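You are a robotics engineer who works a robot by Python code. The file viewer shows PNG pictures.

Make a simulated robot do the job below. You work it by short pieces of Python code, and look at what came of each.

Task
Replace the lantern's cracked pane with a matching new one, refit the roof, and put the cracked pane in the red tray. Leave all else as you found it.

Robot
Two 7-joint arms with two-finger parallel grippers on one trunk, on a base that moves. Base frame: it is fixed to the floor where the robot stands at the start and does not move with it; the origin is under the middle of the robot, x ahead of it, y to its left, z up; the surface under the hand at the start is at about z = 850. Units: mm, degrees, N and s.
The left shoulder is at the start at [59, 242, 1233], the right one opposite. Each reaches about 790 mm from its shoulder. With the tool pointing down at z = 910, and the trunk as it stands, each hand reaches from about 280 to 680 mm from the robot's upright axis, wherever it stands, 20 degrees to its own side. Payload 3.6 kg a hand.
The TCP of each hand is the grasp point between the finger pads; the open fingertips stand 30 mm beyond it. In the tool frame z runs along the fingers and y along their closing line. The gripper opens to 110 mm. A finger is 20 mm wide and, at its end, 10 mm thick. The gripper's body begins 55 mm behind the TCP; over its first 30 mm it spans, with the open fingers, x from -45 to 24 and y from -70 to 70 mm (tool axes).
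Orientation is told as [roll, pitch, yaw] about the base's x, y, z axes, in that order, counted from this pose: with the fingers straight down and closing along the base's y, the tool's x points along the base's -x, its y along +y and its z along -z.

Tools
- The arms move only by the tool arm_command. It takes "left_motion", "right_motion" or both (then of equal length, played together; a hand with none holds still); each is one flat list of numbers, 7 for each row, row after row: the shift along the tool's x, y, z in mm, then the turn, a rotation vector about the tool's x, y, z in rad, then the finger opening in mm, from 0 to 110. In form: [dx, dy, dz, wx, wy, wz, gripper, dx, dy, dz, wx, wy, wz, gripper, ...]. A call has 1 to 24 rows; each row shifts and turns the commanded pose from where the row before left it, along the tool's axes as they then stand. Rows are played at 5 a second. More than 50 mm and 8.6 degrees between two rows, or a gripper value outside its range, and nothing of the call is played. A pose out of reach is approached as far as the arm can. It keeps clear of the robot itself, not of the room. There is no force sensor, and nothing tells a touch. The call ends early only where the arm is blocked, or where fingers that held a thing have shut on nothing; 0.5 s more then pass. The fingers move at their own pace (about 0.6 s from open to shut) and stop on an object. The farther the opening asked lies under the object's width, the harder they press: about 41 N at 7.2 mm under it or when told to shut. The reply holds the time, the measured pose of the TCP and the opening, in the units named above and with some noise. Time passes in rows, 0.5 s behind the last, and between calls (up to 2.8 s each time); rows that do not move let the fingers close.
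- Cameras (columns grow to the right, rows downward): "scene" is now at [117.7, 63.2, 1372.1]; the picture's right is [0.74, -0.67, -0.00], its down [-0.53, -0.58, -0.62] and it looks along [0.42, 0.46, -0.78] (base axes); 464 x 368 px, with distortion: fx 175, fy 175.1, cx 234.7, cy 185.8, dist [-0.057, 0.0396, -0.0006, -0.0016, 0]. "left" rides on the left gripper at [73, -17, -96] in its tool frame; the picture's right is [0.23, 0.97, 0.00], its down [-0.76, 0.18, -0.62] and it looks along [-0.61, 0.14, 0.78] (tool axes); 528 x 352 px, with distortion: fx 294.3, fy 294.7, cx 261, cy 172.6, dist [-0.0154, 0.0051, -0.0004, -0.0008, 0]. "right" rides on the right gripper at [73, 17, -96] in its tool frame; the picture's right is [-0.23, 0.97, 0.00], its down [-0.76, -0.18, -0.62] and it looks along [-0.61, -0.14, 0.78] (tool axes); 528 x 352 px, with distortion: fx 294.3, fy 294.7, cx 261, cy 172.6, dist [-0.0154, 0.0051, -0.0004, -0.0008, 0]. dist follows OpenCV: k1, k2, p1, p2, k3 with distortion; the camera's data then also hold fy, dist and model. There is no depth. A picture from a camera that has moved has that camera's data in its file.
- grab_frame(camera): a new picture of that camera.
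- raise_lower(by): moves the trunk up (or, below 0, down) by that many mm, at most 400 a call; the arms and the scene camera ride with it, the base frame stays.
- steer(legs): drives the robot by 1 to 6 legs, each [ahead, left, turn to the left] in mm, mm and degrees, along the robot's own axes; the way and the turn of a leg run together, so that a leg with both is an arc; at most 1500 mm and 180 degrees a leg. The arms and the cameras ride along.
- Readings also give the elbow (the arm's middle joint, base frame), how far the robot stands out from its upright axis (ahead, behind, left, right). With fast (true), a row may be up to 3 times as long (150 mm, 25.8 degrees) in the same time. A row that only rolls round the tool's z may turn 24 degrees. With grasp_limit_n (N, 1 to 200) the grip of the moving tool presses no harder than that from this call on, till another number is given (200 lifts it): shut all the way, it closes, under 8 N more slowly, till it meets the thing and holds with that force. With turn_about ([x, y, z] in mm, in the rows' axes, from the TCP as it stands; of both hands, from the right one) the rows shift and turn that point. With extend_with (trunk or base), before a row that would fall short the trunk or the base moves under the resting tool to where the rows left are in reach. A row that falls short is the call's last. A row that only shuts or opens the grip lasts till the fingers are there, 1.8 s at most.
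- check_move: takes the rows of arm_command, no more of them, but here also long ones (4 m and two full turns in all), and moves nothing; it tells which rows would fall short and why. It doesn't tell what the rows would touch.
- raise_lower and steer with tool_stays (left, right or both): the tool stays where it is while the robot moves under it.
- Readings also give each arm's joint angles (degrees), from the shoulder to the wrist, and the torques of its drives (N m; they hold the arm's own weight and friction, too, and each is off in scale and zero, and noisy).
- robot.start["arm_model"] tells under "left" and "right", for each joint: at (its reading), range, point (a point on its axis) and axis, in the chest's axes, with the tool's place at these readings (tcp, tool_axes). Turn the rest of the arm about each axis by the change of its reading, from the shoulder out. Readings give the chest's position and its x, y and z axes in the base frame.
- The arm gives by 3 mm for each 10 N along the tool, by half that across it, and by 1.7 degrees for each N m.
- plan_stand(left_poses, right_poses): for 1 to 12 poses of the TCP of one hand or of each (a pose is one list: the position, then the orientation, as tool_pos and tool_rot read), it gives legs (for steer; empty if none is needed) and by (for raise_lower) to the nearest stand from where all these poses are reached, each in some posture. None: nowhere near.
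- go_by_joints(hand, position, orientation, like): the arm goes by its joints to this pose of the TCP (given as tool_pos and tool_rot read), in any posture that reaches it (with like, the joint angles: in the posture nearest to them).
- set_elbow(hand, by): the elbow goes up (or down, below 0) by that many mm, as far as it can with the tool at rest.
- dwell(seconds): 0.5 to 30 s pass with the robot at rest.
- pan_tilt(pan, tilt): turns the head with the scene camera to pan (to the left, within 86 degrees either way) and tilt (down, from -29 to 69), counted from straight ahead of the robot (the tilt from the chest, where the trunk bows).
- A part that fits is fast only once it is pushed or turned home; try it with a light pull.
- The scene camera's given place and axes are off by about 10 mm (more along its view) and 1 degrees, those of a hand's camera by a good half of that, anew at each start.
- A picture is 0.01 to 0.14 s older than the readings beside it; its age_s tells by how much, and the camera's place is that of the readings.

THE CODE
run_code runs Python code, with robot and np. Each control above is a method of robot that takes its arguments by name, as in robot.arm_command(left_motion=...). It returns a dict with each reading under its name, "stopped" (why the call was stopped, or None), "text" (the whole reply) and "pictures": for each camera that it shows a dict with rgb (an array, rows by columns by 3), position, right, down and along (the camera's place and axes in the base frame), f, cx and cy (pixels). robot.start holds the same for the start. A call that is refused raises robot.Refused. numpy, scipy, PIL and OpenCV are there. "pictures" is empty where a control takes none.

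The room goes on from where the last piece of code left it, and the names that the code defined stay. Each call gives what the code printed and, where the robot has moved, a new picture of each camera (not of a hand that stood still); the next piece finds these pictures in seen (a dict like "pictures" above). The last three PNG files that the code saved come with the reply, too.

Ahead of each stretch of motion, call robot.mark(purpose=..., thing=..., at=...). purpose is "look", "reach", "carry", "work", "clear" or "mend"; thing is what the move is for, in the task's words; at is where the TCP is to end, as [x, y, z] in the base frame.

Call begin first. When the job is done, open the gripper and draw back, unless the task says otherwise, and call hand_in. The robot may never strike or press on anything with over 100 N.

Request:
begin()

```text
The code runs in /workdir/runs/start0.
time_s: 0.0
left_tool_pos: [326.9, 465.6, 1131.2]
left_tool_rot: [-0.1, -0.1, -0.1]
left_grip_width: 110.0
left_joint angles: [18.8, 122.6, -19.2, 117.7, 142.2, -86.1, 39.3]
left_joint torques: [3.44, 8.69, 3.6, -3.37, 0.12, 0.04, 0.0]
left_elbow: [49.5, 510.6, 1394.7]
right_tool_pos: [280.0, 56.3, 1104.0]
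right_tool_rot: [0.1, 0.0, 0.0]
right_grip_width: 110.3
right_joint angles: [111.3, 1.5, -89.7, 114.1, -107.5, 101.8, -99.7]
right_joint torques: [14.73, 2.3, 9.61, -3.0, -0.14, 0.14, 0.12]
right_elbow: [361.6, -221.1, 1314.5]
trunk travel left (down, up): [-349.0, 414.0]
robot x, y, heading: [-0.2, 1.2, -0.1]
stands out: [431.0, 271.0, 582.0, 298.0]
chest position: [38.3, -0.2, 1236.0]
chest axes: [[0.9942, 0.0, -0.1076], [0.0, 1.0, -0.0002], [0.1076, 0.0002, 0.9942]]
head pan, tilt: [47.6, 51.4]
at 0 s; pictures: scene, right, left
```

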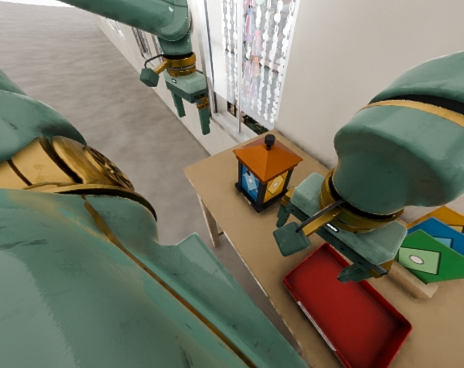

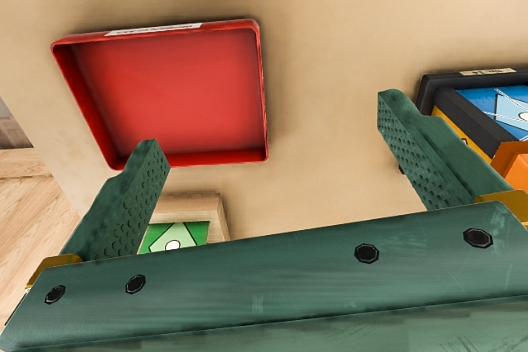

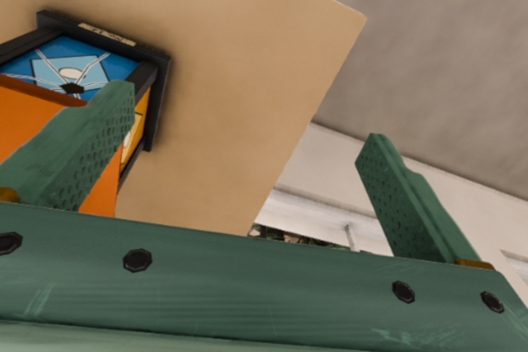

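```python
from PIL import Image
import cv2, json
print(robot.start.keys())
for k,v in robot.start.items():
    if k not in('pictures',): print(k, v)
P=robot.start['pictures']
for c,p in P.items():
    print(c,{k:v for k,v in p.items() if k!='rgb'})
    Image.fromarray(p['rgb']).resize((p['rgb'].shape[1]*3,p['rgb'].shape[0]*3),Image.LANCZOS).save(c+'.png')
```

```text
dict_keys(['stopped', 'text', 'time_s', 'left_tool_pos', 'left_tool_rot', 'left_grip_width', 'left_joint angles', 'left_joint torques', 'left_elbow', 'right_tool_pos', 'right_tool_rot', 'right_grip_width', 'right_joint angles', 'right_joint torques', 'right_elbow', 'trunk travel left (down, up)', 'robot x, y, heading', 'stands out', 'chest position', 'chest axes', 'head pan, tilt', 'pictures', 'arm_model'])
stopped None
text time_s: 0.0
left_tool_pos: [326.9, 465.6, 1131.2]
left_tool_rot: [-0.1, -0.1, -0.1]
left_grip_width: 110.0
left_joint angles: [18.8, 122.6, -19.2, 117.7, 142.2, -86.1, 39.3]
left_joint torques: [3.44, 8.69, 3.6, -3.37, 0.12, 0.04, 0.0]
left_elbow: [49.5, 510.6, 1394.7]
right_tool_pos: [280.0, 56.3, 1104.0]
right_tool_rot: [0.1, 0.0, 0.0]
right_grip_width: 110.3
right_joint angles: [111.3, 1.5, -89.7, 114.1, -107.5, 101.8, -99.7]
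right_joint torques: [14.73, 2.3, 9.61, -3.0, -0.14, 0.14, 0.12]
right_elbow: [361.6, -221.1, 1314.5]
trunk travel left (down, up): [-349.0, 414.0]
robot x, y, heading: [-0.2, 1.2, -0.1]
stands out: [431.0, 271.0, 582.0, 298.0]
chest position: [38.3, -0.2, 1236.0]
chest axes: [[0.9942, 0.0, -0.1076], [0.0, 1.0, -0.0002], [0.1076, 0.0002, 0.9942]]
head pan, tilt: [47.6, 51.4]
time_s 0.0
left_tool_pos [326.9, 465.6, 1131.2]
left_tool_rot [-0.1, -0.1, -0.1]
left_grip_width 110.0
left_joint angles [18.8, 122.6, -19.2, 117.7, 142.2, -86.1, 39.3]
left_joint torques [3.44, 8.69, 3.6, -3.37, 0.12, 0.04, 0.0]
left_elbow [49.5, 510.6, 1394.7]
right_tool_pos [280.0, 56.3, 1104.0]
right_tool_rot [0.1, 0.0, 0.0]
right_grip_width 110.3
right_joint angles [111.3, 1.5, -89.7, 114.1, -107.5, 101.8, -99.7]
right_joint torques [14.73, 2.3, 9.61, -3.0, -0.14, 0.14, 0.12]
right_elbow [361.6, -221.1, 1314.5]
trunk travel left (down, up) [-349.0, 414.0]
robot x, y, heading [-0.2, 1.2, -0.1]
stands out [431.0, 271.0, 582.0, 298.0]
chest position [38.3, -0.2, 1236.0]
chest axes [[0.9942, 0.0, -0.1076], [0.0, 1.0, -0.0002], [0.1076, 0.0002, 0.9942]]
head pan, tilt [47.6, 51.4]
arm_model {'left': {'at': [18.76, 122.62, -19.2, 117.69, 142.22, -86.08, 39.32], 'range': [[-66.0, 170.0], [-23.0, 147.0], [-147.0, 147.0], [2.0, 144.0], [-164.0, 164.0], [-164.0, 164.0], [-172.0, 172.0]], 'point': [[19.5, 173.4, 0.3], [19.5, 241.4, 0.3], [3.3, 320.2, 48.1], [-6.0, 509.3, 160.8], [90.5, 511.9, 156.1], [276.8, 466.0, 116.9], [282.8, 466.0, 62.2]], 'axis': [[0.0, -1.0, -0.0002], [0.9468, -0.0001, 0.322], [0.1736, -0.8421, -0.5106], [-0.0553, 0.5093, -0.8588], [-0.9513, 0.2344, 0.2002], [-0.5988, -0.6706, 0.4378], [-0.1078, -0.0006, 0.9942]], 'slides': [False, False, False, False, False, False, False], 'tcp':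 [297.3, 466.1, -72.0], 'tool_axes': [[-0.9942, -0.0008, -0.1078], [-0.0008, 1.0, 0.0005], [0.1078, 0.0006, -0.9942]]}, 'right': {'at': [111.27, 1.55, -89.75, 114.13, -107.53, 101.84, -99.67], 'range': [[-66.0, 170.0], [-23.0, 147.0], [-147.0, 147.0], [2.0, 144.0], [-164.0, 164.0], [-164.0, 164.0], [-172.0, 172.0]], 'point': [[19.5, -174.0, 0.2], [19.5, -242.0, 0.2], [106.7, -244.5, 34.1], [310.8, -221.3, 113.8], [302.7, -125.0, 111.2], [232.4, 55.8, 84.7], [238.3, 55.8, 30.0]], 'axis': [[0.0, -1.0, -0.0002], [0.3632, 0.0002, -0.9317], [0.9314, -0.027, 0.363], [-0.3633, -0.0047, 0.9317], [-0.3593, 0.9233, -0.1355], [-0.7948, 0.146, -0.5891], [0.1076, 0.0004, -0.9942]], 'slides': [False, False, False, False, False, False, False], 'tcp': [252.8, 55.9, -104.2], 'tool_axes': [[-0.9942, 0.0003, -0.1076], [0.0003, 1.0, 0.0004], [0.1076, 0.0004, -0.9942]]}}
scene {'position': array([ 117.7,   63.2, 1372.1]), 'right': array([ 7.389e-01, -6.738e-01, -1.000e-04]), 'down': array([-0.5268, -0.5776, -0.6236]), 'along': array([ 0.4201,  0.4609, -0.7817]), 'f': 175.0, 'cx': 234.7, 'cy': 185.8, 'fy': 175.1, 'dist': array([-0.057 ,  0.0396, -0.0006, -0.0016,  0.    ]), 'model': 'radial', 'age_s': 0.021}
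right {'position': array([ 208. ,   74.4, 1199. ]), 'right': array([ 2.270e-01,  9.739e-01, -3.000e-04]), 'down': array([ 0.7623, -0.1775,  0.6224]), 'along': array([ 0.6062, -0.1415, -0.7827]), 'f': 294.3, 'cx': 261.0, 'cy': 172.6, 'fy': 294.7, 'dist': array([-0.0154,  0.0051, -0.0004, -0.0008,  0.    ]), 'model': 'radial', 'age_s': 0.025}
left {'position': array([ 256.7,  448.9, 1227.9]), 'right': array([-0.2275,  0.9738, -0.0015]), 'down': array([0.7614, 0.1787, 0.6231]), 'along': array([ 0.6071,  0.1406, -0.7821]), 'f': 294.3, 'cx': 261.0, 'cy': 172.6, 'fy': 294.7, 'dist': array([-0.0154,  0.0051, -0.0004, -0.0008,  0.    ]), 'model': 'radial', 'age_s': 0.022}
at 0 s; pictures: scene.png, right.png, left.png
```

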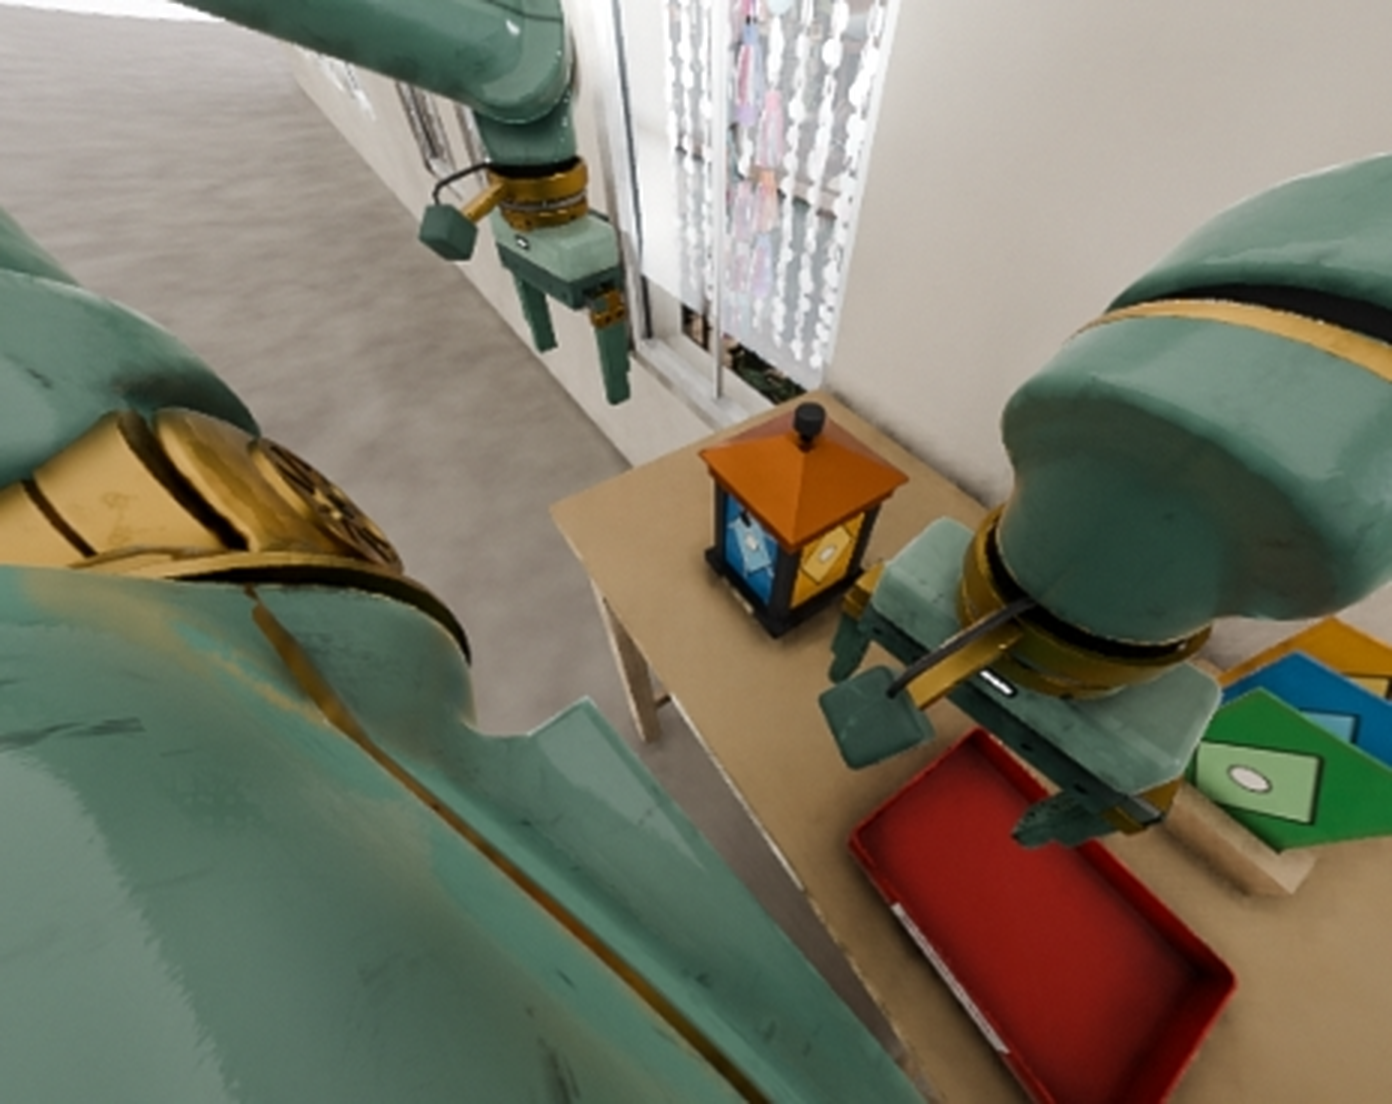

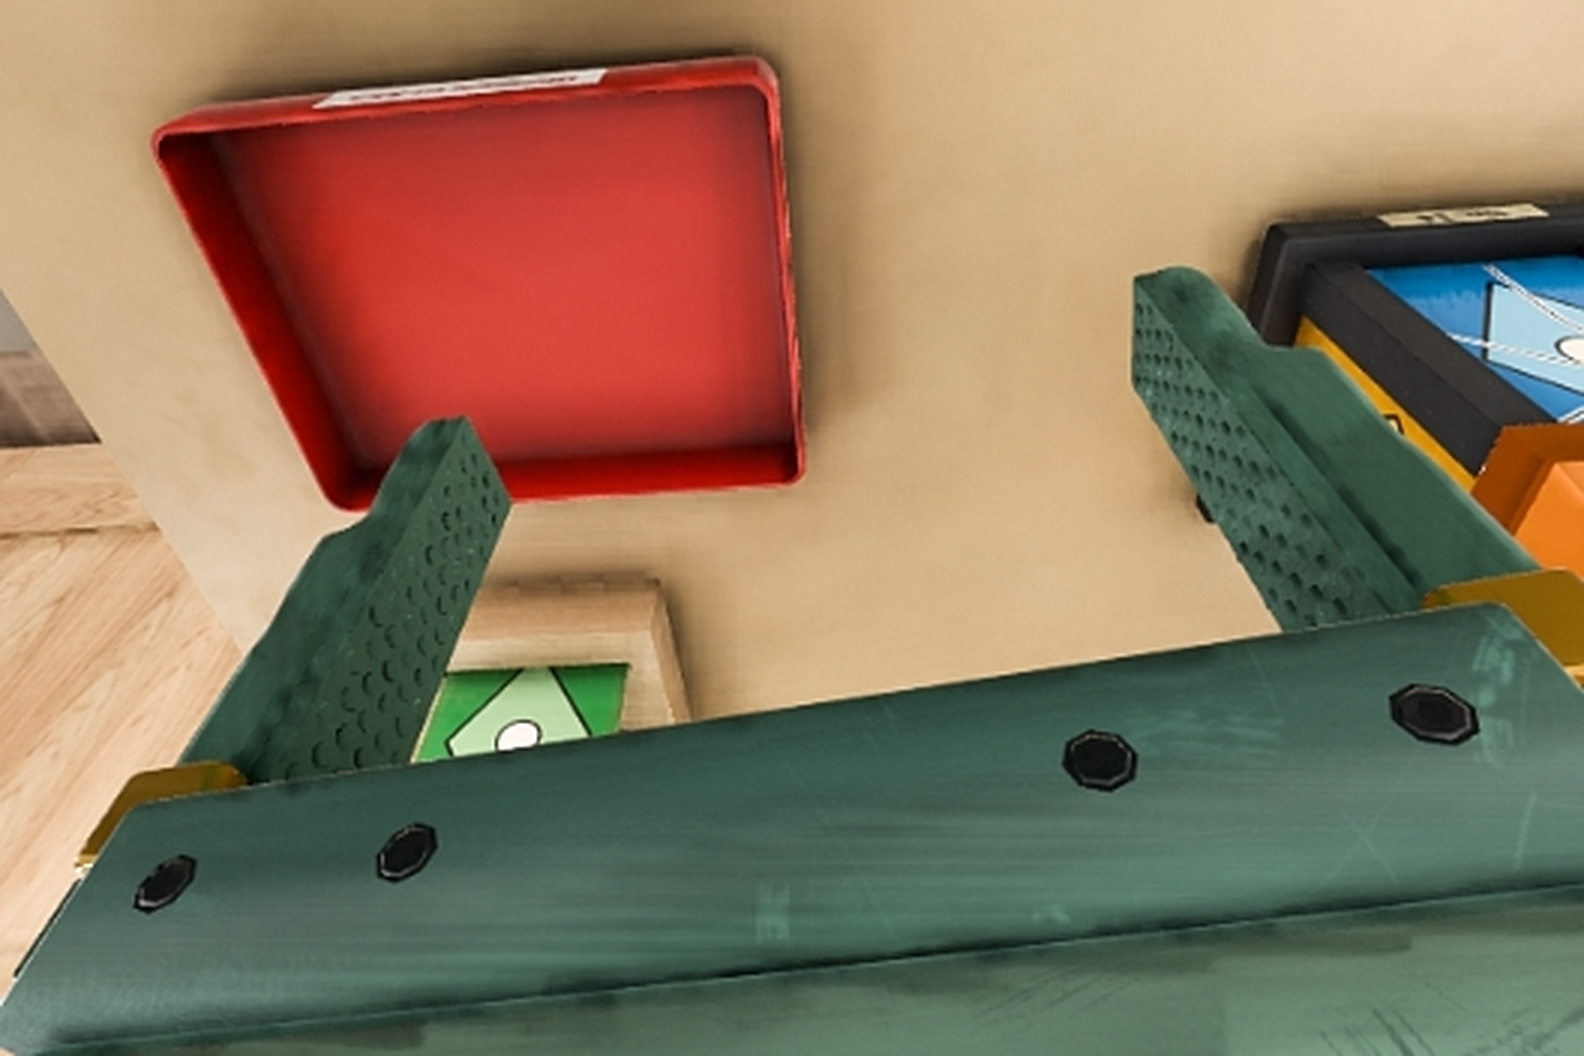

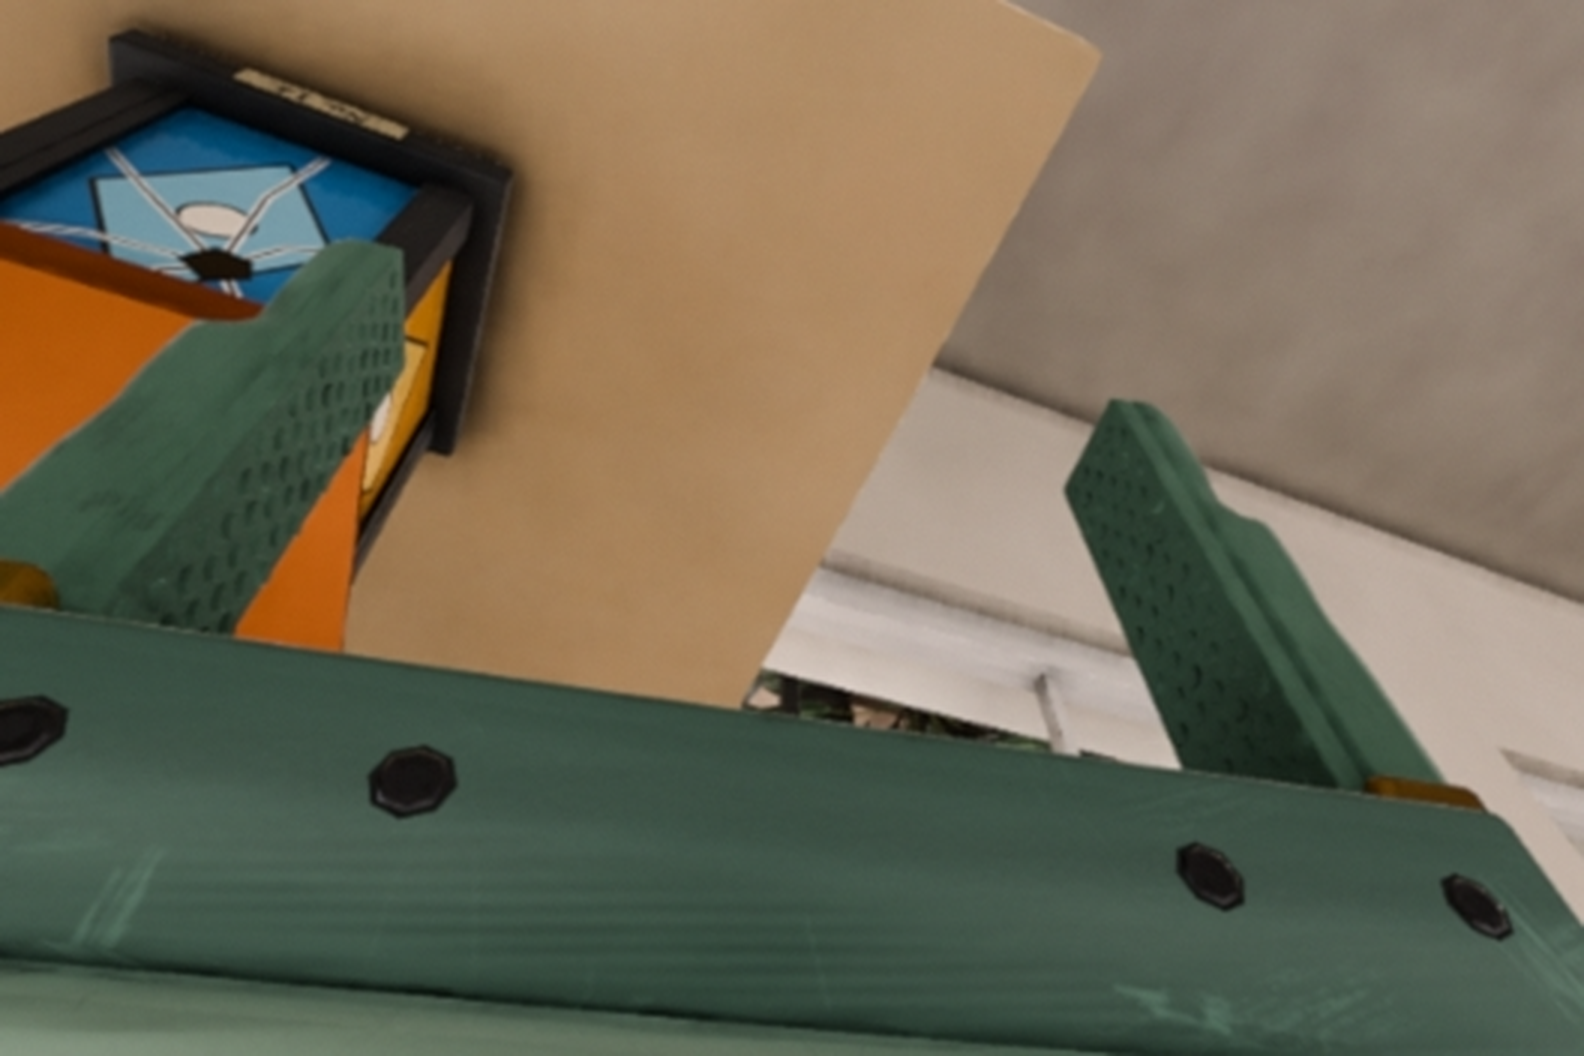

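```python
from scipy.spatial.transform import Rotation as Rot
np.set_printoptions(precision=1,suppress=True)
def Kof(p): return np.array([[p['f'],0,p['cx']],[0,p.get('fy',p['f']),p['cy']],[0,0,1.]])
def Rof(p): return np.stack([p['right'],p['down'],p['along']],1)
def ray(p,u,v):
    x=cv2.undistortPointsIter(np.array([[[u,v]]],float),Kof(p),np.array(p['dist'],float),None,None,(3,100,1e-9))[0,0]
    d=Rof(p)@np.array([x[0],x[1],1]); return np.array(p['position'],float),d/np.linalg.norm(d)
def onz(p,u,v,z):
    o,d=ray(p,u,v); return o+d*(z-o[2])/d[2]
def proj(p,X):
    X=np.atleast_2d(np.array(X,float)); c=(X-np.array(p['position']))@Rof(p)
    return cv2.projectPoints(c,np.zeros(3),np.zeros(3),Kof(p),np.array(p['dist'],float))[0][:,0]
def tri(*obs):
    A=np.zeros((3,3));b=np.zeros(3);rs=[]
    for p,u,v in obs:
        o,d=ray(p,u,v);M=np.eye(3)-np.outer(d,d);A+=M;b+=M@o;rs.append((o,M))
    X=np.linalg.solve(A,b); return X,[round(float(np.linalg.norm(M@(X-o))),1) for o,M in rs]
def crop(p,box,name,s=6,grid=True,pts=None,lines=None,gain=None):
    x0,y0,x1,y1=box
    rgb=p['rgb']
    if gain: rgb=(255*(np.clip(rgb/255.,0,1)**gain))
    im=np.ascontiguousarray(cv2.resize(np.clip(rgb[y0:y1,x0:x1],0,255).astype(np.uint8),None,fx=s,fy=s,interpolation=cv2.INTER_CUBIC))
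    T=lambda u,v:(int(round((u-x0+.5)*s-.5)),int(round((v-y0+.5)*s-.5)))
    if grid:
        st=10 if s>=5 else 20
        for u in range((x0+st-1)//st*st,x1,st):
            a=T(u,0)[0]; cv2.line(im,(a,0),(a,8),(255,255,0),1); cv2.putText(im,str(u),(a-12,20),0,0.38,(255,255,0),1)
        for v in range((y0+st-1)//st*st,y1,st):
            a=T(0,v)[1]; cv2.line(im,(0,a),(8,a),(255,255,0),1); cv2.putText(im,str(v),(10,a+4),0,0.38,(255,255,0),1)
    if pts is not None:
        for u,v in pts: cv2.circle(im,T(u,v),3,(255,0,255),1)
    if lines is not None:
        for L in lines:
            for a,b in zip(L[:-1],L[1:]): cv2.line(im,T(*a),T(*b),(255,0,255),1,cv2.LINE_AA)
    Image.fromarray(im).save(name)
S0,R0,L0=P['scene'],P['right'],P['left']
t=lambda u,v:((u+.5)/3-.5,(v+.5)/3-.5)
print('table corner',tri((S0,*t(551,508)),(L0,*t(1101,52))))
print('base FR bottom',tri((S0,*t(775,638)),(L0,*t(130,30)),(R0,*t(1270,224))))
print('base FL top',tri((S0,*t(705,553)),(L0,*t(512,177))))
print('roof FR',tri((S0,*t(794,545)),(R0,*t(1556,462))))
print('tray NL',tri((S0,*t(850,840)),(R0,*t(775,78))))
print('tray FL',tri((S0,*t(978,730)),(R0,*t(803,480))))
print('tray FR',tri((S0,*t(1236,980)),(R0,*t(340,512))))
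print('green dot',tri((S0,*t(1250,778)),(R0,*t(518,735))))
print('blue dot',tri((S0,*t(750,541)),(L0,*t(213,219))))
def avg(cam,n=8):
    ps=[robot.grab_frame(camera=cam)['pictures'][cam] for _ in range(n)]
    p=dict(ps[-1]); p['rgb']=np.mean([q['rgb'].astype(float) for q in ps],0)
    for k in('position','right','down','along'): p[k]=np.mean([q[k] for q in ps],0)
    return p
S0a=avg('scene');L0a=avg('left');R0a=avg('right')
crop(S0a,(220,120,320,220),'a.png',10)
```

```text
table corner (array([299.9, 584.1, 847.1]), [2.1, 2.1])
base FR bottom (array([370.2, 228. , 864.6]), [1.7, 0.2, 1.7])
base FL top (array([393.3, 367.5, 866.7]), [1.5, 1.5])
roof FR (array([ 366.3,  225.3, 1029.1]), [1.6, 1.6])
tray NL (array([290.5,  46.1, 799.1]), [5.5, 5.5])
tray FL (array([489.5,  15.3, 799.3]), [4.6, 4.6])
tray FR (array([ 440. , -228.7,  820.4]), [1.5, 1.5])
green dot (array([ 578.3, -170. ,  877.3]), [0.3, 0.3])
blue dot (array([393.7, 295.9, 952.9]), [0.1, 0.1])
at 0 s; pictures: a.png
```

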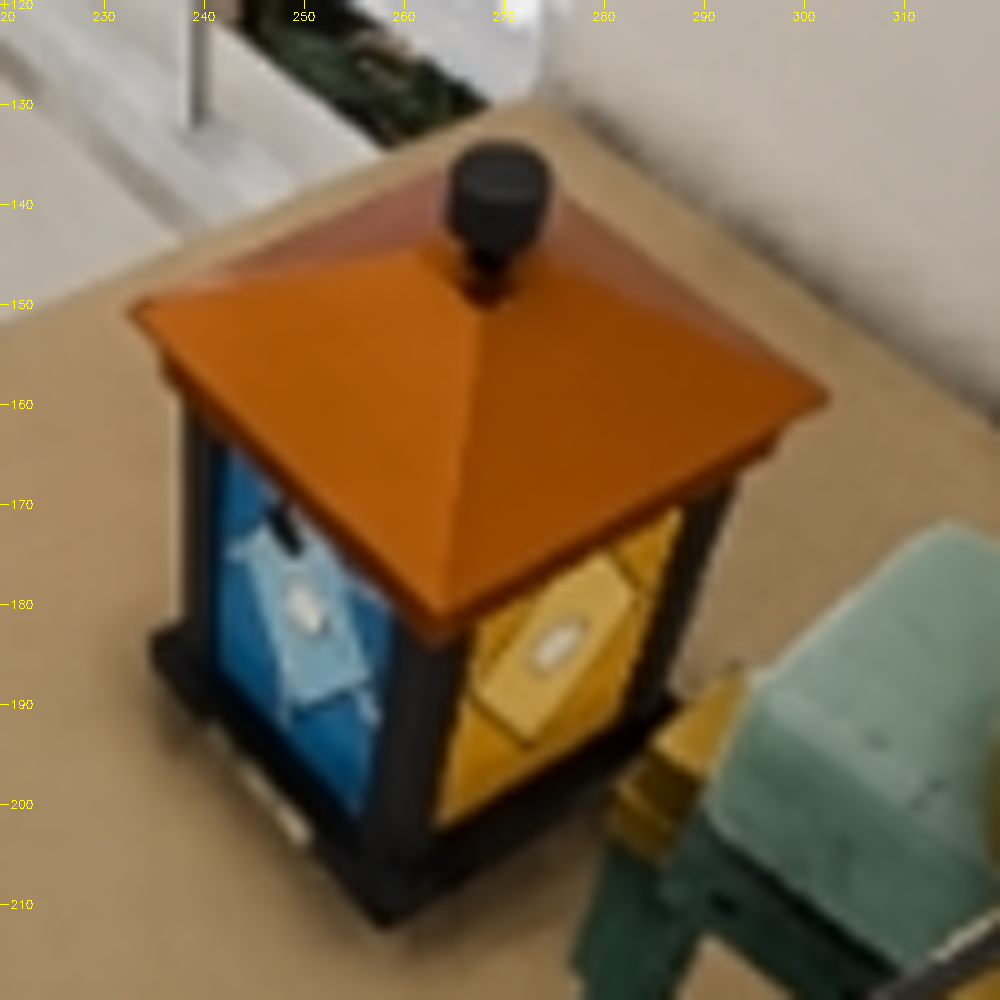

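```python
robot.mark(purpose='look',thing='new panes in the rack',at=[280,56,1104])
r=robot.pan_tilt(pan=0,tilt=45); print(r['text'])
S1=avg('scene')
crop(S1,(0,0,464,368),'a.png',3)
```

```text
time_s: 1.6
left_tool_pos: [326.9, 465.6, 1131.2]
left_tool_rot: [-0.1, -0.1, -0.1]
left_grip_width: 110.0
left_joint angles: [18.8, 122.6, -19.2, 117.7, 142.2, -86.1, 39.3]
left_joint torques: [3.26, 8.95, 3.64, -3.43, 0.12, 0.01, 0.01]
left_elbow: [49.5, 510.6, 1394.7]
right_tool_pos: [280.0, 56.3, 1104.0]
right_tool_rot: [0.1, 0.0, 0.0]
right_grip_width: 110.3
right_joint angles: [111.3, 1.5, -89.7, 114.1, -107.5, 101.8, -99.7]
right_joint torques: [14.7, 2.49, 9.45, -2.86, -0.14, 0.14, 0.13]
right_elbow: [361.6, -221.1, 1314.5]
trunk travel left (down, up): [-349.0, 414.0]
robot x, y, heading: [-0.2, 1.2, -0.1]
stands out: [431.0, 271.0, 582.0, 298.0]
chest position: [38.3, -0.2, 1236.0]
chest axes: [[0.9942, 0.0, -0.1076], [0.0, 1.0, -0.0002], [0.1076, 0.0002, 0.9942]]
head pan, tilt: [-0.1, 44.9]
at 2 s; pictures: scene, a.png
```

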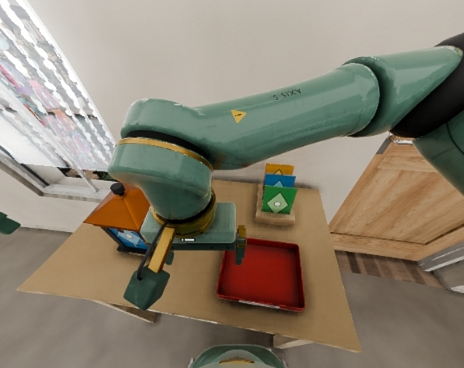

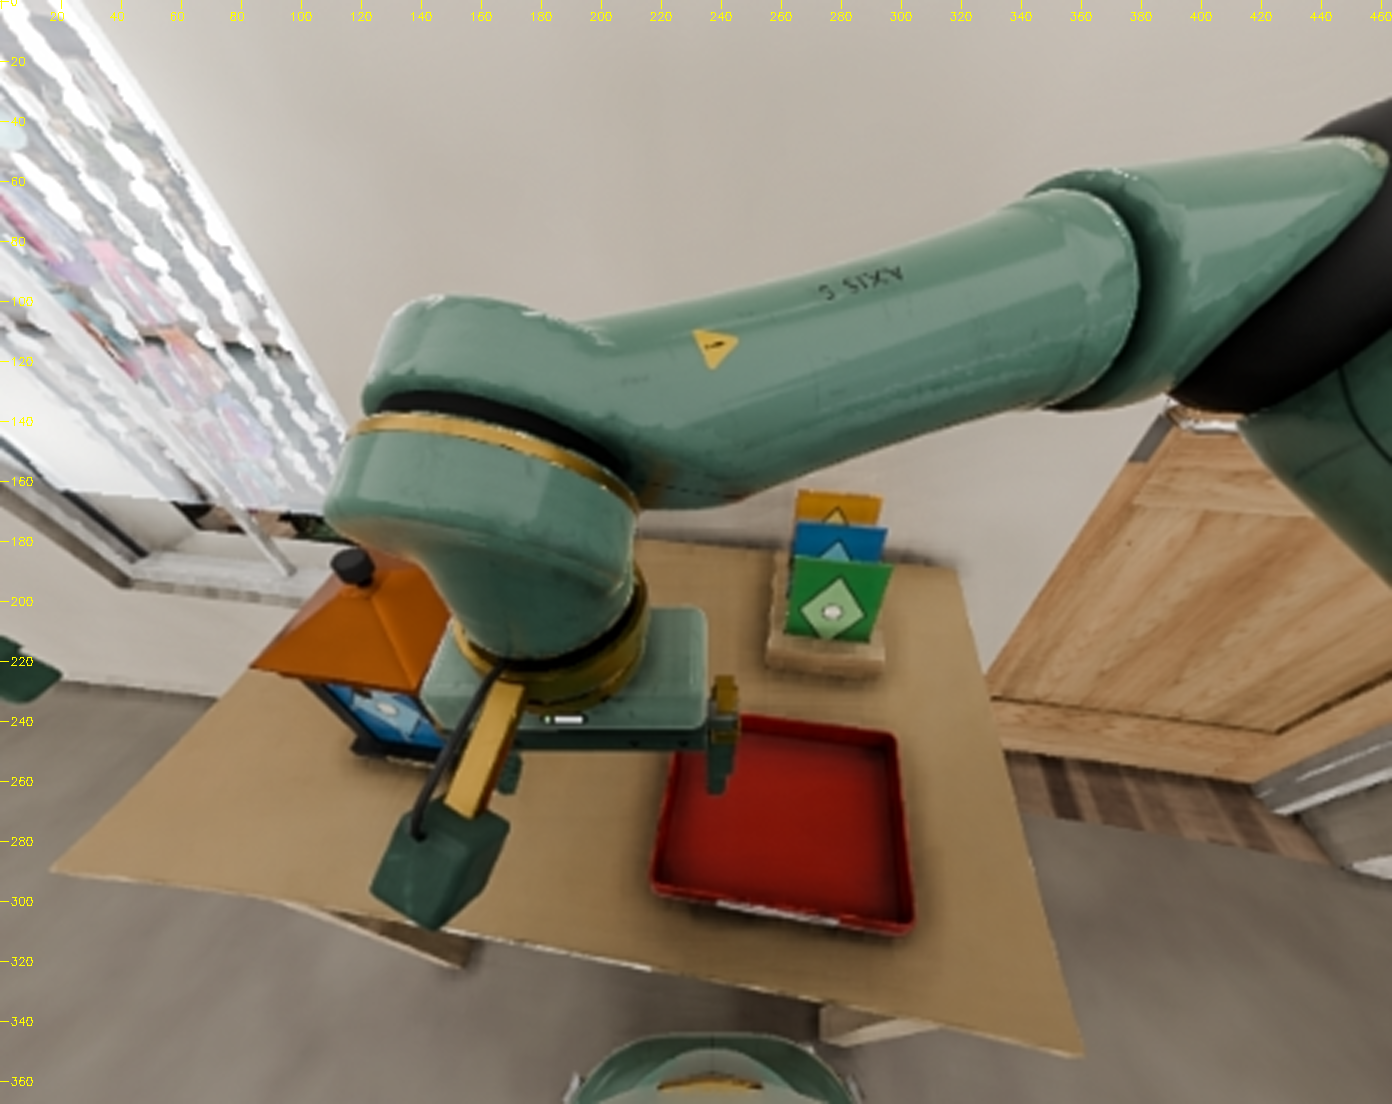

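```python
print({k:v for k,v in S1.items() if k!='rgb'})
crop(S1,(240,150,320,235),'a.png',12)
crop(L0a,(0,0,190,230),'b.png',5,gain=0.7)
crop(R0a,(370,50,528,215),'c.png',6,gain=0.7)
```

```text
{'position': array([ 152.4,    0.2, 1382.1]), 'right': array([-0., -1.,  0.]), 'down': array([-0.7,  0. , -0.7]), 'along': array([ 0.7, -0. , -0.7]), 'f': 175.0, 'cx': 234.7, 'cy': 185.8, 'fy': 175.1, 'dist': array([-0.1,  0. , -0. , -0. ,  0. ]), 'model': 'radial', 'age_s': 0.031}
at 2 s; pictures: a.png, b.png, c.png
```

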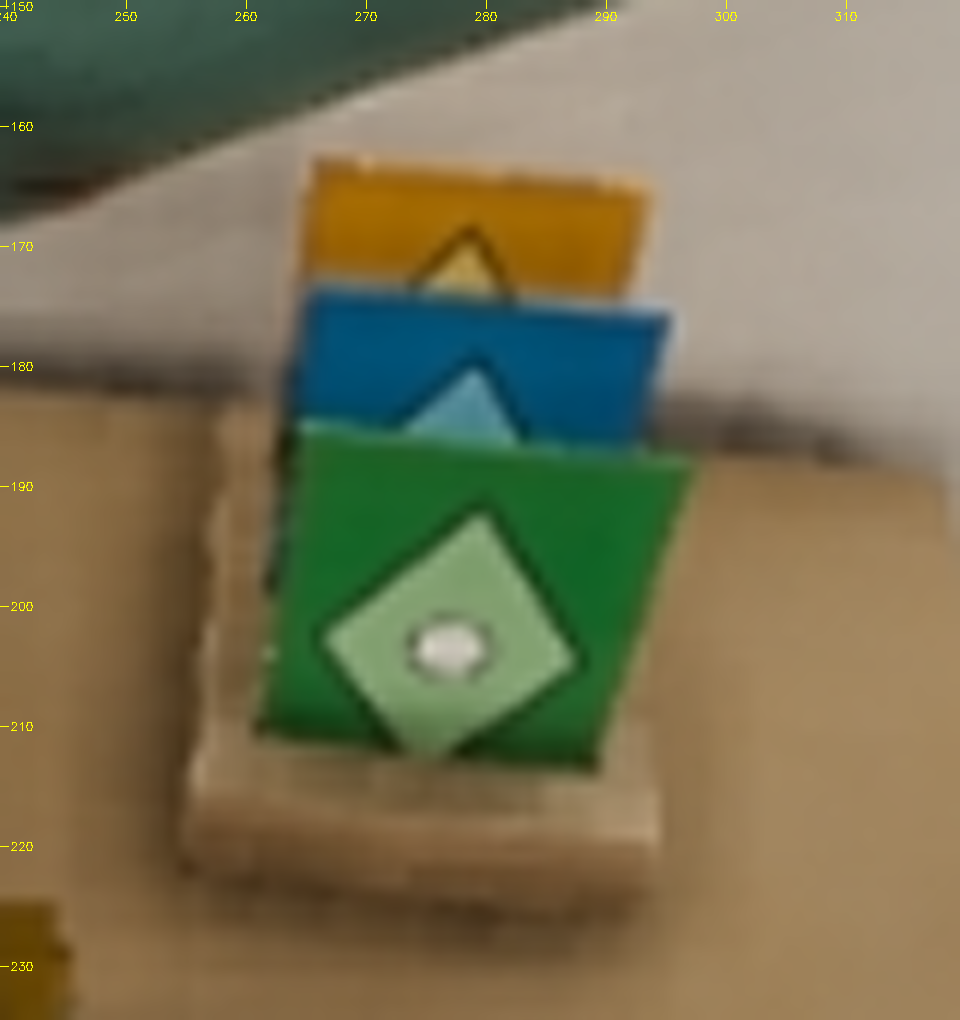

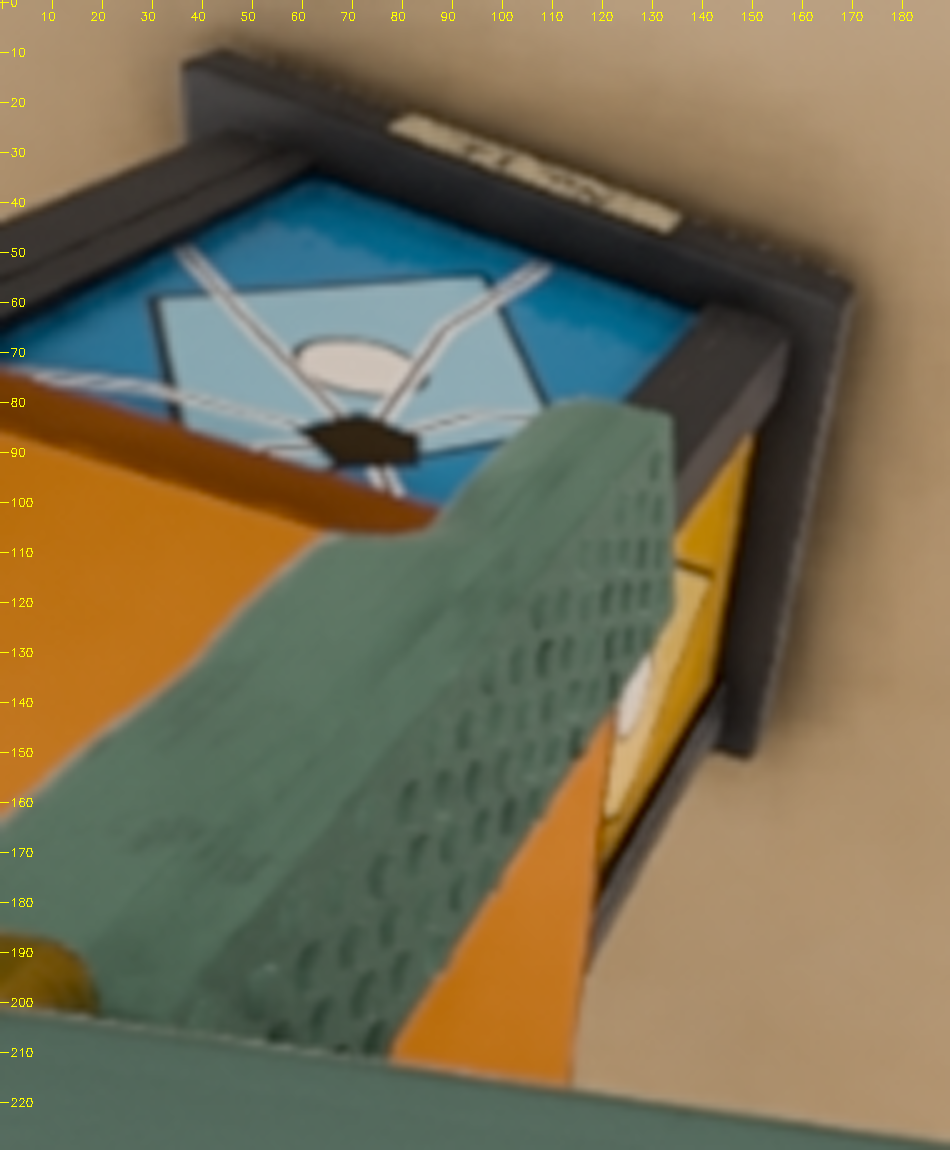

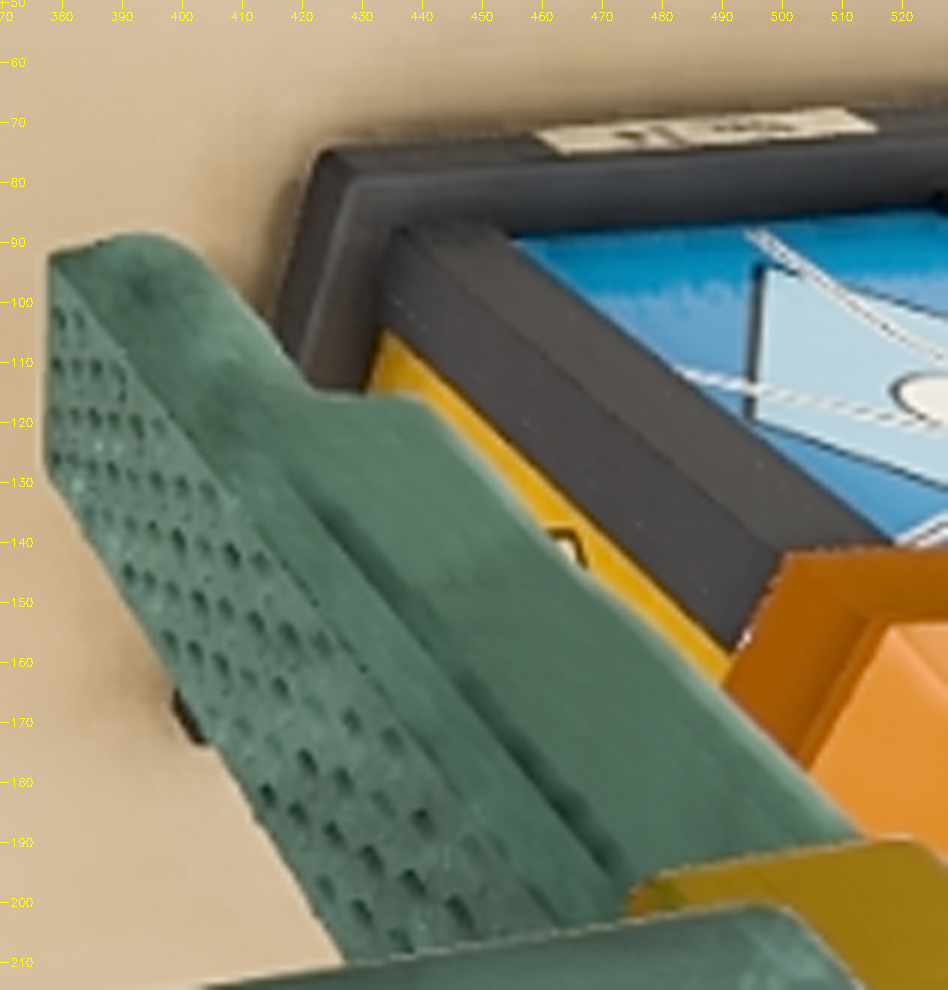

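```python
print('base top FR',tri((L0a,36.5,12.5),(R0a,428.5,79.5)))
print('base bot FR',tri((L0a,44,9),(R0a,423,74),(S0a,258.3,212.5)))
print('label',tri((L0a,77.5,25),(R0a,462.5,75)),tri((L0a,133.5,46),(R0a,516,71)))
print('diamond',tri((L0a,30,59),(R0a,494,119.5)))
for z in (850,866):
    print(z,'L base',[onz(L0a,*q,z) for q in[(36.5,12.5),(169,58.5),(150,151)]])
for z in (1020,1030):
    c=[onz(S0a,*q,z) for q in[(232.5,150.5),(263.8,180.3),(302.5,159)]]
    print(z,'roof',c,(c[0]+c[2])/2,np.linalg.norm(c[0]-c[1]),np.linalg.norm(c[2]-c[1]))
print('knob',tri((S0a,269.6,136.3),(S1,116,186)))
for z in (1080,1100,1110,1120): print(z,onz(S0a,269.6,136.3,z),onz(S1,116,186,z))
print('table',[onz(S1,*q,850) for q in[(17,289),(361,351),(318,189)]],onz(S0a,273,129,850),onz(S0a,183.3,169,850))
print('tray',[onz(S1,*q,880) for q in[(217,296),(304,310),(298,244)]],[onz(R0a,*t(*q),880) for q in [(775,78),(803,480),(340,512),(155,140)]])
print('rack',[onz(S1,*q,850) for q in[(254.5,221.5),(293,225.5)]],onz(R0a,*t(660,578),850))
for z in (870,880,890):print('green bottom',z,[onz(S1,*q,z) for q in[(260.5,210.7),(289.3,213.8)]],[onz(R0a,*t(*q),z) for q in[(630,664),(447,672)]])
for z in (980,1000,1010):
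  print(z,'tops',[onz(S1,*q,z) for q in[(264.3,185),(297.5,188),(265.2,173),(295.5,175.3),(265.7,162.6),(294,165)]])
```

```text
base top FR (array([370.1, 229.2, 878.2]), [0.4, 0.4])
base bot FR (array([370.4, 228. , 863.3]), [0.7, 2.0, 2.7])
label (array([374.9, 268. , 874.2]), [0.1, 0.1]) (array([384.4, 327.2, 872.5]), [0.1, 0.1])
diamond (array([389. , 260.1, 950.7]), [0.9, 0.9])
850 L base [array([379.7, 211.3, 850. ]), array([398.1, 362.6, 850. ]), array([547.8, 339.2, 850. ])]
866 L base [array([374.5, 221.4, 866. ]), array([392.1, 366.2, 866. ]), array([535.4, 343.8, 866. ])]
1020 roof [array([ 395.4,  377.9, 1020. ]), array([ 376.4,  232.6, 1020. ]), array([ 524. ,  210.3, 1020. ])] [ 459.7  294.1 1020. ] 146.45179387856967 149.2974872526286
1030 roof [array([ 387.5,  368.9, 1030. ]), array([ 369. ,  227.8, 1030. ]), array([ 512.4,  206.1, 1030. ])] [ 450.   287.5 1030. ] 142.29241319471362 145.05728596740758
knob (array([ 448.6,  288.2, 1090. ]), [3.4, 3.4])
1080 [ 465.  300. 1080.] [ 454.5  293.7 1080. ]
1100 [ 441.2  283.8 1100. ] [ 434.5  274.3 1100. ]
1110 [ 429.3  275.7 1110. ] [ 424.5  264.5 1110. ]
1120 [ 417.4  267.5 1120. ] [ 414.5  254.8 1120. ]
table [array([297.5, 577. , 850. ]), array([ 166.7, -280.8,  850. ]), array([ 665.6, -357.4,  850. ])] [800.4 515.8 850. ] [300.8 580.6 850. ]
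tray [array([262.9,  44.2, 880. ]), array([ 232.3, -167.2,  880. ]), array([ 401.8, -195.3,  880. ])] [array([273. ,  56.2, 880. ]), array([435.5,  30. , 880. ]), array([ 404.9, -181.3,  880. ]), array([ 242.9, -157.2,  880. ])]
rack [array([504.4, -71.4, 850. ]), array([ 486.7, -206.7,  850. ])] [502.6 -62.3 850. ]
green bottom 870 [array([537.3, -94.3, 870. ]), array([ 522.8, -196.8,  870. ])] [array([542.6, -90.3, 870. ]), array([ 526. , -191.3,  870. ])]
green bottom 880 [array([529.8, -92.4, 880. ]), array([ 515.6, -192.9,  880. ])] [array([532.4, -85.3, 880. ]), array([ 516.3, -183.2,  880. ])]
green bottom 890 [array([522.3, -90.6, 890. ]), array([ 508.4, -189.1,  890. ])] [array([522.2, -80.3, 890. ]), array([ 506.6, -175.2,  890. ])]
980 tops [array([558.9, -97.4, 980. ]), array([ 544.9, -203.9,  980. ]), array([ 618.9, -107.9,  980. ]), array([ 606.8, -212.7,  980. ]), array([ 678.7, -117.3,  980. ]), array([ 664.6, -221.6,  980. ])]
1000 tops [array([ 538.7,  -92.5, 1000. ]), array([ 525.4, -193.7, 1000. ]), array([ 595.7, -102.5, 1000. ]), array([ 584.2, -202.2, 1000. ]), array([ 652.5, -111.5, 1000. ]), array([ 639.1, -210.6, 1000. ])]
1010 tops [array([ 528.6,  -90.1, 1010. ]), array([ 515.6, -188.6, 1010. ]), array([ 584.1,  -99.8, 1010. ]), array([ 572.9, -196.9, 1010. ]), array([ 639.4, -108.6, 1010. ]), array([ 626.4, -205. , 1010. ])]
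at 2 s; pictures: none, as the robot has not moved
```

```python
B0=np.diag([-1.,1,-1])
def Rm(rpy): return Rot.from_euler('xyz',rpy,degrees=True).as_matrix()@B0
def rpy(R): return Rot.from_matrix(R@B0).as_euler('xyz',degrees=True)
rp=[[392,297,1010,0,0,-98.5],[392,297,1190,0,0,-98.5],[590,-150,1000,0,0,-98.5],[590,-150,1170,0,0,-98.5],[330,-90,945,55,0,-8.5]]
lp=[[451,288,1085,0,0,-8.5],[451,288,1150,0,0,-8.5],[430,560,1150,0,0,-8.5]]
print(robot.plan_stand(left_poses=lp,right_poses=rp)['text'])
print('legs',onz(S0a,217,246,0),onz(S1,155,322,0),onz(S1,274,348,0),'base front',onz(S1,236,344,200))
from scipy.optimize import least_squares
AM=robot.start['arm_model']
def fk(h,q):
    m=AM[h];R=np.eye(3);tt=np.zeros(3);pts=[]
    for i in range(7):
        a=np.array(m['axis'][i]);a=a/np.linalg.norm(a);p=np.array(m['point'][i])
        pts.append(R@p+tt)
        Ri=Rot.from_rotvec(a*np.radians(q[i]-m['at'][i])).as_matrix()
        tt=R@(p-Ri@p)+tt;R=R@Ri
    return R@np.array(m['tcp'])+tt,R@np.array(m['tool_axes']).T,np.array(pts)
def ik(h,pos,R,q0,cp,cA):
    cA=np.array(cA);pl=cA@(np.array(pos)-cp);Rl=cA@R
    rg=np.array(AM[h]['range'])
    def f(q):
        p,Rq,_=fk(h,q);return np.r_[p-pl,300*Rot.from_matrix(Rq@Rl.T).as_rotvec(),0.02*(q-q0)]
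    s=least_squares(f,np.clip(q0,rg[:,0]+1.1,rg[:,1]-1.1),bounds=(rg[:,0]+1,rg[:,1]-1))
    return s.x,np.linalg.norm(s.fun[:6]),(fk(h,s.x)[2]@cA+cp)
cA=robot.start['chest axes']
for dy in (120,160):
    cp=np.array(robot.start['chest position'])+[0,dy,0]
    q=np.array(robot.start['right_joint angles'])
    for p in [rp[0],rp[1],rp[4],rp[3],rp[2],rp[1]]:
        q,e,pts=ik('right',p[:3],Rm(p[3:]),q,cp,cA);print(dy,p,q,round(e,1),pts[3])
```

```text
legs: [[75.0, 150.0, 0.0]]
by: 0.0
legs [341.3 516.2   0. ] [313.4 504.2   0. ] [ 191.7 -232.     0. ] base front [200.7  -8.  200. ]
120 [392, 297, 1010, 0, 0, -98.5] [  93.9  -20.2  -94.3   65.1 -123.1  103.8  -28.6] 0.0 [ 340.1   13.  1220.6]
120 [392, 297, 1190, 0, 0, -98.5] [ 116.4  -21.9  -85.2   56.8 -114.   120.8  -42.2] 0.0 [ 318.4   21.1 1332.7]
120 [330, -90, 945, 55, 0, -8.5] [  26.2   77.9  -52.3  124.7  -74.8   40.6 -171. ] 0.2 [ 104.4 -422.5 1157.8]
120 [590, -150, 1170, 0, 0, -98.5] [ 112.    31.8  -95.2   60.6 -122.8  123.4  -95.4] 0.0 [ 328.2 -262.1 1307.9]
120 [590, -150, 1000, 0, 0, -98.5] [  91.7   34.6  -90.6   66.1 -124.4  103.5  -82.3] 0.0 [ 330.1 -275.5 1212.7]
120 [392, 297, 1190, 0, 0, -98.5] [ 115.1  -22.   -83.4   56.8 -117.3  122.7  -43. ] 0.0 [ 320.    21.5 1327.7]
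160 [392, 297, 1010, 0, 0, -98.5] [  93.   -11.8  -93.    76.8 -125.7  105.3  -26. ] 0.0 [ 356.6   10.2 1216.2]
160 [392, 297, 1190, 0, 0, -98.5] [ 114.6  -13.1  -83.5   69.6 -115.5  121.4  -38.3] 0.0 [ 338.7   16.7 1331.3]
160 [330, -90, 945, 55, 0, -8.5] [  -8.4   68.1   -8.3  123.9  -90.    60.2 -171. ] 17.1 [  55.3 -370.1 1110.5]
160 [590, -150, 1170, 0, 0, -98.5] [ -61.3  146.    70.2   59.  -109.   115.2  -97.3] 0.1 [ 314.4 -234.  1330.3]
160 [590, -150, 1000, 0, 0, -98.5] [-65.  146.   45.2  70.4 -82.8  75.4 -78.7] 14.1 [ 320.  -239.6 1302.1]
160 [392, 297, 1190, 0, 0, -98.5] [-61.5 146.   90.  120.5 -93.9  83.8 -18.6] 210.0 [ 311.9 -232.6 1338.8]
at 2 s; pictures: scene
```

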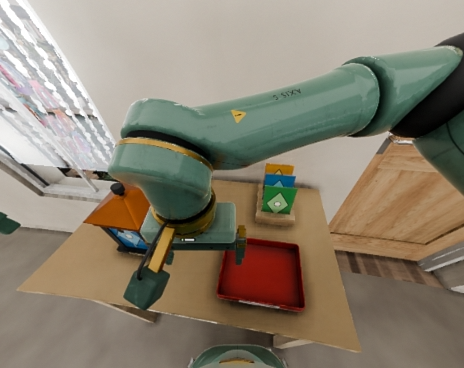

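```python
YA=-8.5
tc=np.array([336,-66,855.])
def traypose(az,flip,el=35,back=90):
    d=np.array([np.cos(np.radians(az)),np.sin(np.radians(az)),0])
    z=d*np.cos(np.radians(el))+np.array([0,0,-np.sin(np.radians(el))])
    y=(d*np.sin(np.radians(el))+np.array([0,0,np.cos(np.radians(el))]))*flip
    R=np.stack([np.cross(y,z),y,z],1)
    return tc+d*back-z*140,R
from scipy.spatial.transform import Slerp
def follow(h,q,poses,cp,n=8):
    out=[]
    for (p0,R0_),(p1,R1_) in zip(poses[:-1],poses[1:]):
        sl=Slerp([0,1],Rot.from_matrix([R0_,R1_]));em=0
        for s in np.linspace(0,1,n+1)[1:]:
            q,e,pts=ik(h,np.array(p0)*(1-s)+np.array(p1)*s,sl(s).as_matrix(),q,cp,cA);em=max(em,e)
        out.append((q,em,pts))
    return out
for dy in (120,150):
  cp=np.array(robot.start['chest position'])+[0,dy,0]
  for az,back in ((81.5,90),(-8.5,72),(-98.5,90),(171.5,72)):
    for flip in (1,-1):
        p,R=traypose(az,flip,back=back);pv,Rv=traypose(az,flip,90,back)
        o=follow('right',np.array([115,-18,-84,62,-115,121,-40.]),[([392,297,1190],Rm([0,0,-98.5])),(pv+[0,0,60],Rv),(p,R)],cp)
        print(dy,az,flip,p,rpy(R),o[-1][0],round(o[0][1],1),round(o[1][1],1),o[-1][2][3],o[-1][2][5])
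```

```text
120 81.5 1 [332.4 -90.4 935.3] [55.   0.  -8.5] [  16.8   74.6  -42.2  123.   -79.2   44.1 -171. ] 0.0 0.2 [  97.7 -417.8 1138.2] [ 309.4 -244.2 1044.3]
120 81.5 -1 [332.4 -90.4 935.3] [-55.    0.  171.5] [ 19.3  75.3 -45.2 123.  -77.9  43.1   8.6] 0.0 0.0 [ 100.1 -418.7 1142.2] [ 309.4 -244.3 1044.3]
120 -8.5 1 [293.8 -59.7 935.3] [ 55.    0.  -98.5] [ 114.2  -22.  -146.   143.  -163.   113.3   58.4] 0.0 66.0 [ 334.4    9.8 1298.8] [ 158.4   32.3 1070.2]
120 -8.5 -1 [293.8 -59.7 935.3] [-55.    0.   81.5] [ 107.6   35.6 -119.1  143.  -163.   108.2  171. ] 0.0 165.1 [ 323.9 -282.8 1273.5] [ 271.3  -19.5 1165.4]
120 -98.5 1 [339.6 -41.6 935.3] [ 55.    0.  171.5] [  90.6    7.6 -120.1  100.5 -151.3  151.8   42.1] 0.0 0.0 [ 367.4 -138.2 1189. ] [ 362.7  112.4 1044.2]
120 -98.5 -1 [339.6 -41.6 935.3] [-55.    0.   -8.5] [  97.5    2.9 -128.3  100.5 -130.7  133.5 -124.7] 0.0 0.0 [ 370.8 -115.1 1223.1] [ 362.7  112.3 1044.3]
120 171.5 1 [378.2 -72.3 935.3] [55.   0.  81.5] [ 113.4   24.2 -146.   131.1  -91.9   36.6 -171. ] 49.8 243.3 [ 343.  -235.3 1297.5] [ 307.1  -46.1 1081.3]
120 171.5 -1 [378.2 -72.3 935.3] [-55.    0.  -98.5] [  72.7   32.8  -87.1   75.  -118.6  142.   -90.8] 24.4 0.0 [ 313.2 -266.8 1124.6] [ 532.1  -95.3 1044.3]
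150 81.5 1 [332.4 -90.4 935.3] [55.   0.  -8.5] [  -4.3   67.9  -14.4  122.8  -89.9   57.8 -171. ] 0.0 14.1 [  62.8 -378.6 1107.2] [ 306.8 -233.  1052. ]
150 81.5 -1 [332.4 -90.4 935.3] [-55.    0.  171.5] [ 23.1  80.5 -50.6 120.3 -65.8  42.9  -3.2] 0.0 0.0 [  96.7 -396.2 1168.9] [ 309.3 -244.3 1044.3]
150 -8.5 1 [293.8 -59.7 935.3] [ 55.    0.  -98.5] [ 112.5  -22.  -146.   143.  -163.   116.8   57.2] 0.0 88.0 [ 336.2   39.8 1290.8] [ 153.6   62.3 1067.3]
150 -8.5 -1 [293.8 -59.7 935.3] [-55.    0.   81.5] [ 110.2   45.3 -125.4  143.  -163.    97.   171. ] 0.0 166.3 [ 291.  -297.4 1275. ] [ 284.4  -33.5 1156.2]
150 -98.5 1 [339.6 -41.6 935.3] [ 55.    0.  171.5] [  90.5   13.1 -120.3  104.6 -155.3  152.9   40.6] 0.0 0.0 [ 364.4 -138.2 1189. ] [ 362.7  112.4 1044.2]
150 -98.5 -1 [339.6 -41.6 935.3] [-55.    0.   -8.5] [  96.8    8.9 -127.8  104.6 -136.4  135.8 -126.4] 0.0 0.0 [ 369.7 -117.8 1219.7] [ 362.7  112.3 1044.3]
150 171.5 1 [378.2 -72.3 935.3] [55.   0.  81.5] [ 113.1   27.3 -146.   132.1  -95.    40.1 -171. ] 67.1 251.2 [ 337.2 -220.5 1294.2] [ 305.1  -26.  1082.2]
150 171.5 -1 [378.2 -72.3 935.3] [-55.    0.  -98.5] [  69.5   36.1  -81.8   75.3 -129.5  150.8  -99.8] 30.5 0.8 [ 300.2 -252.5 1117.2] [ 532.1  -95.3 1044.3]
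at 2 s; pictures: none, as the robot has not moved
```

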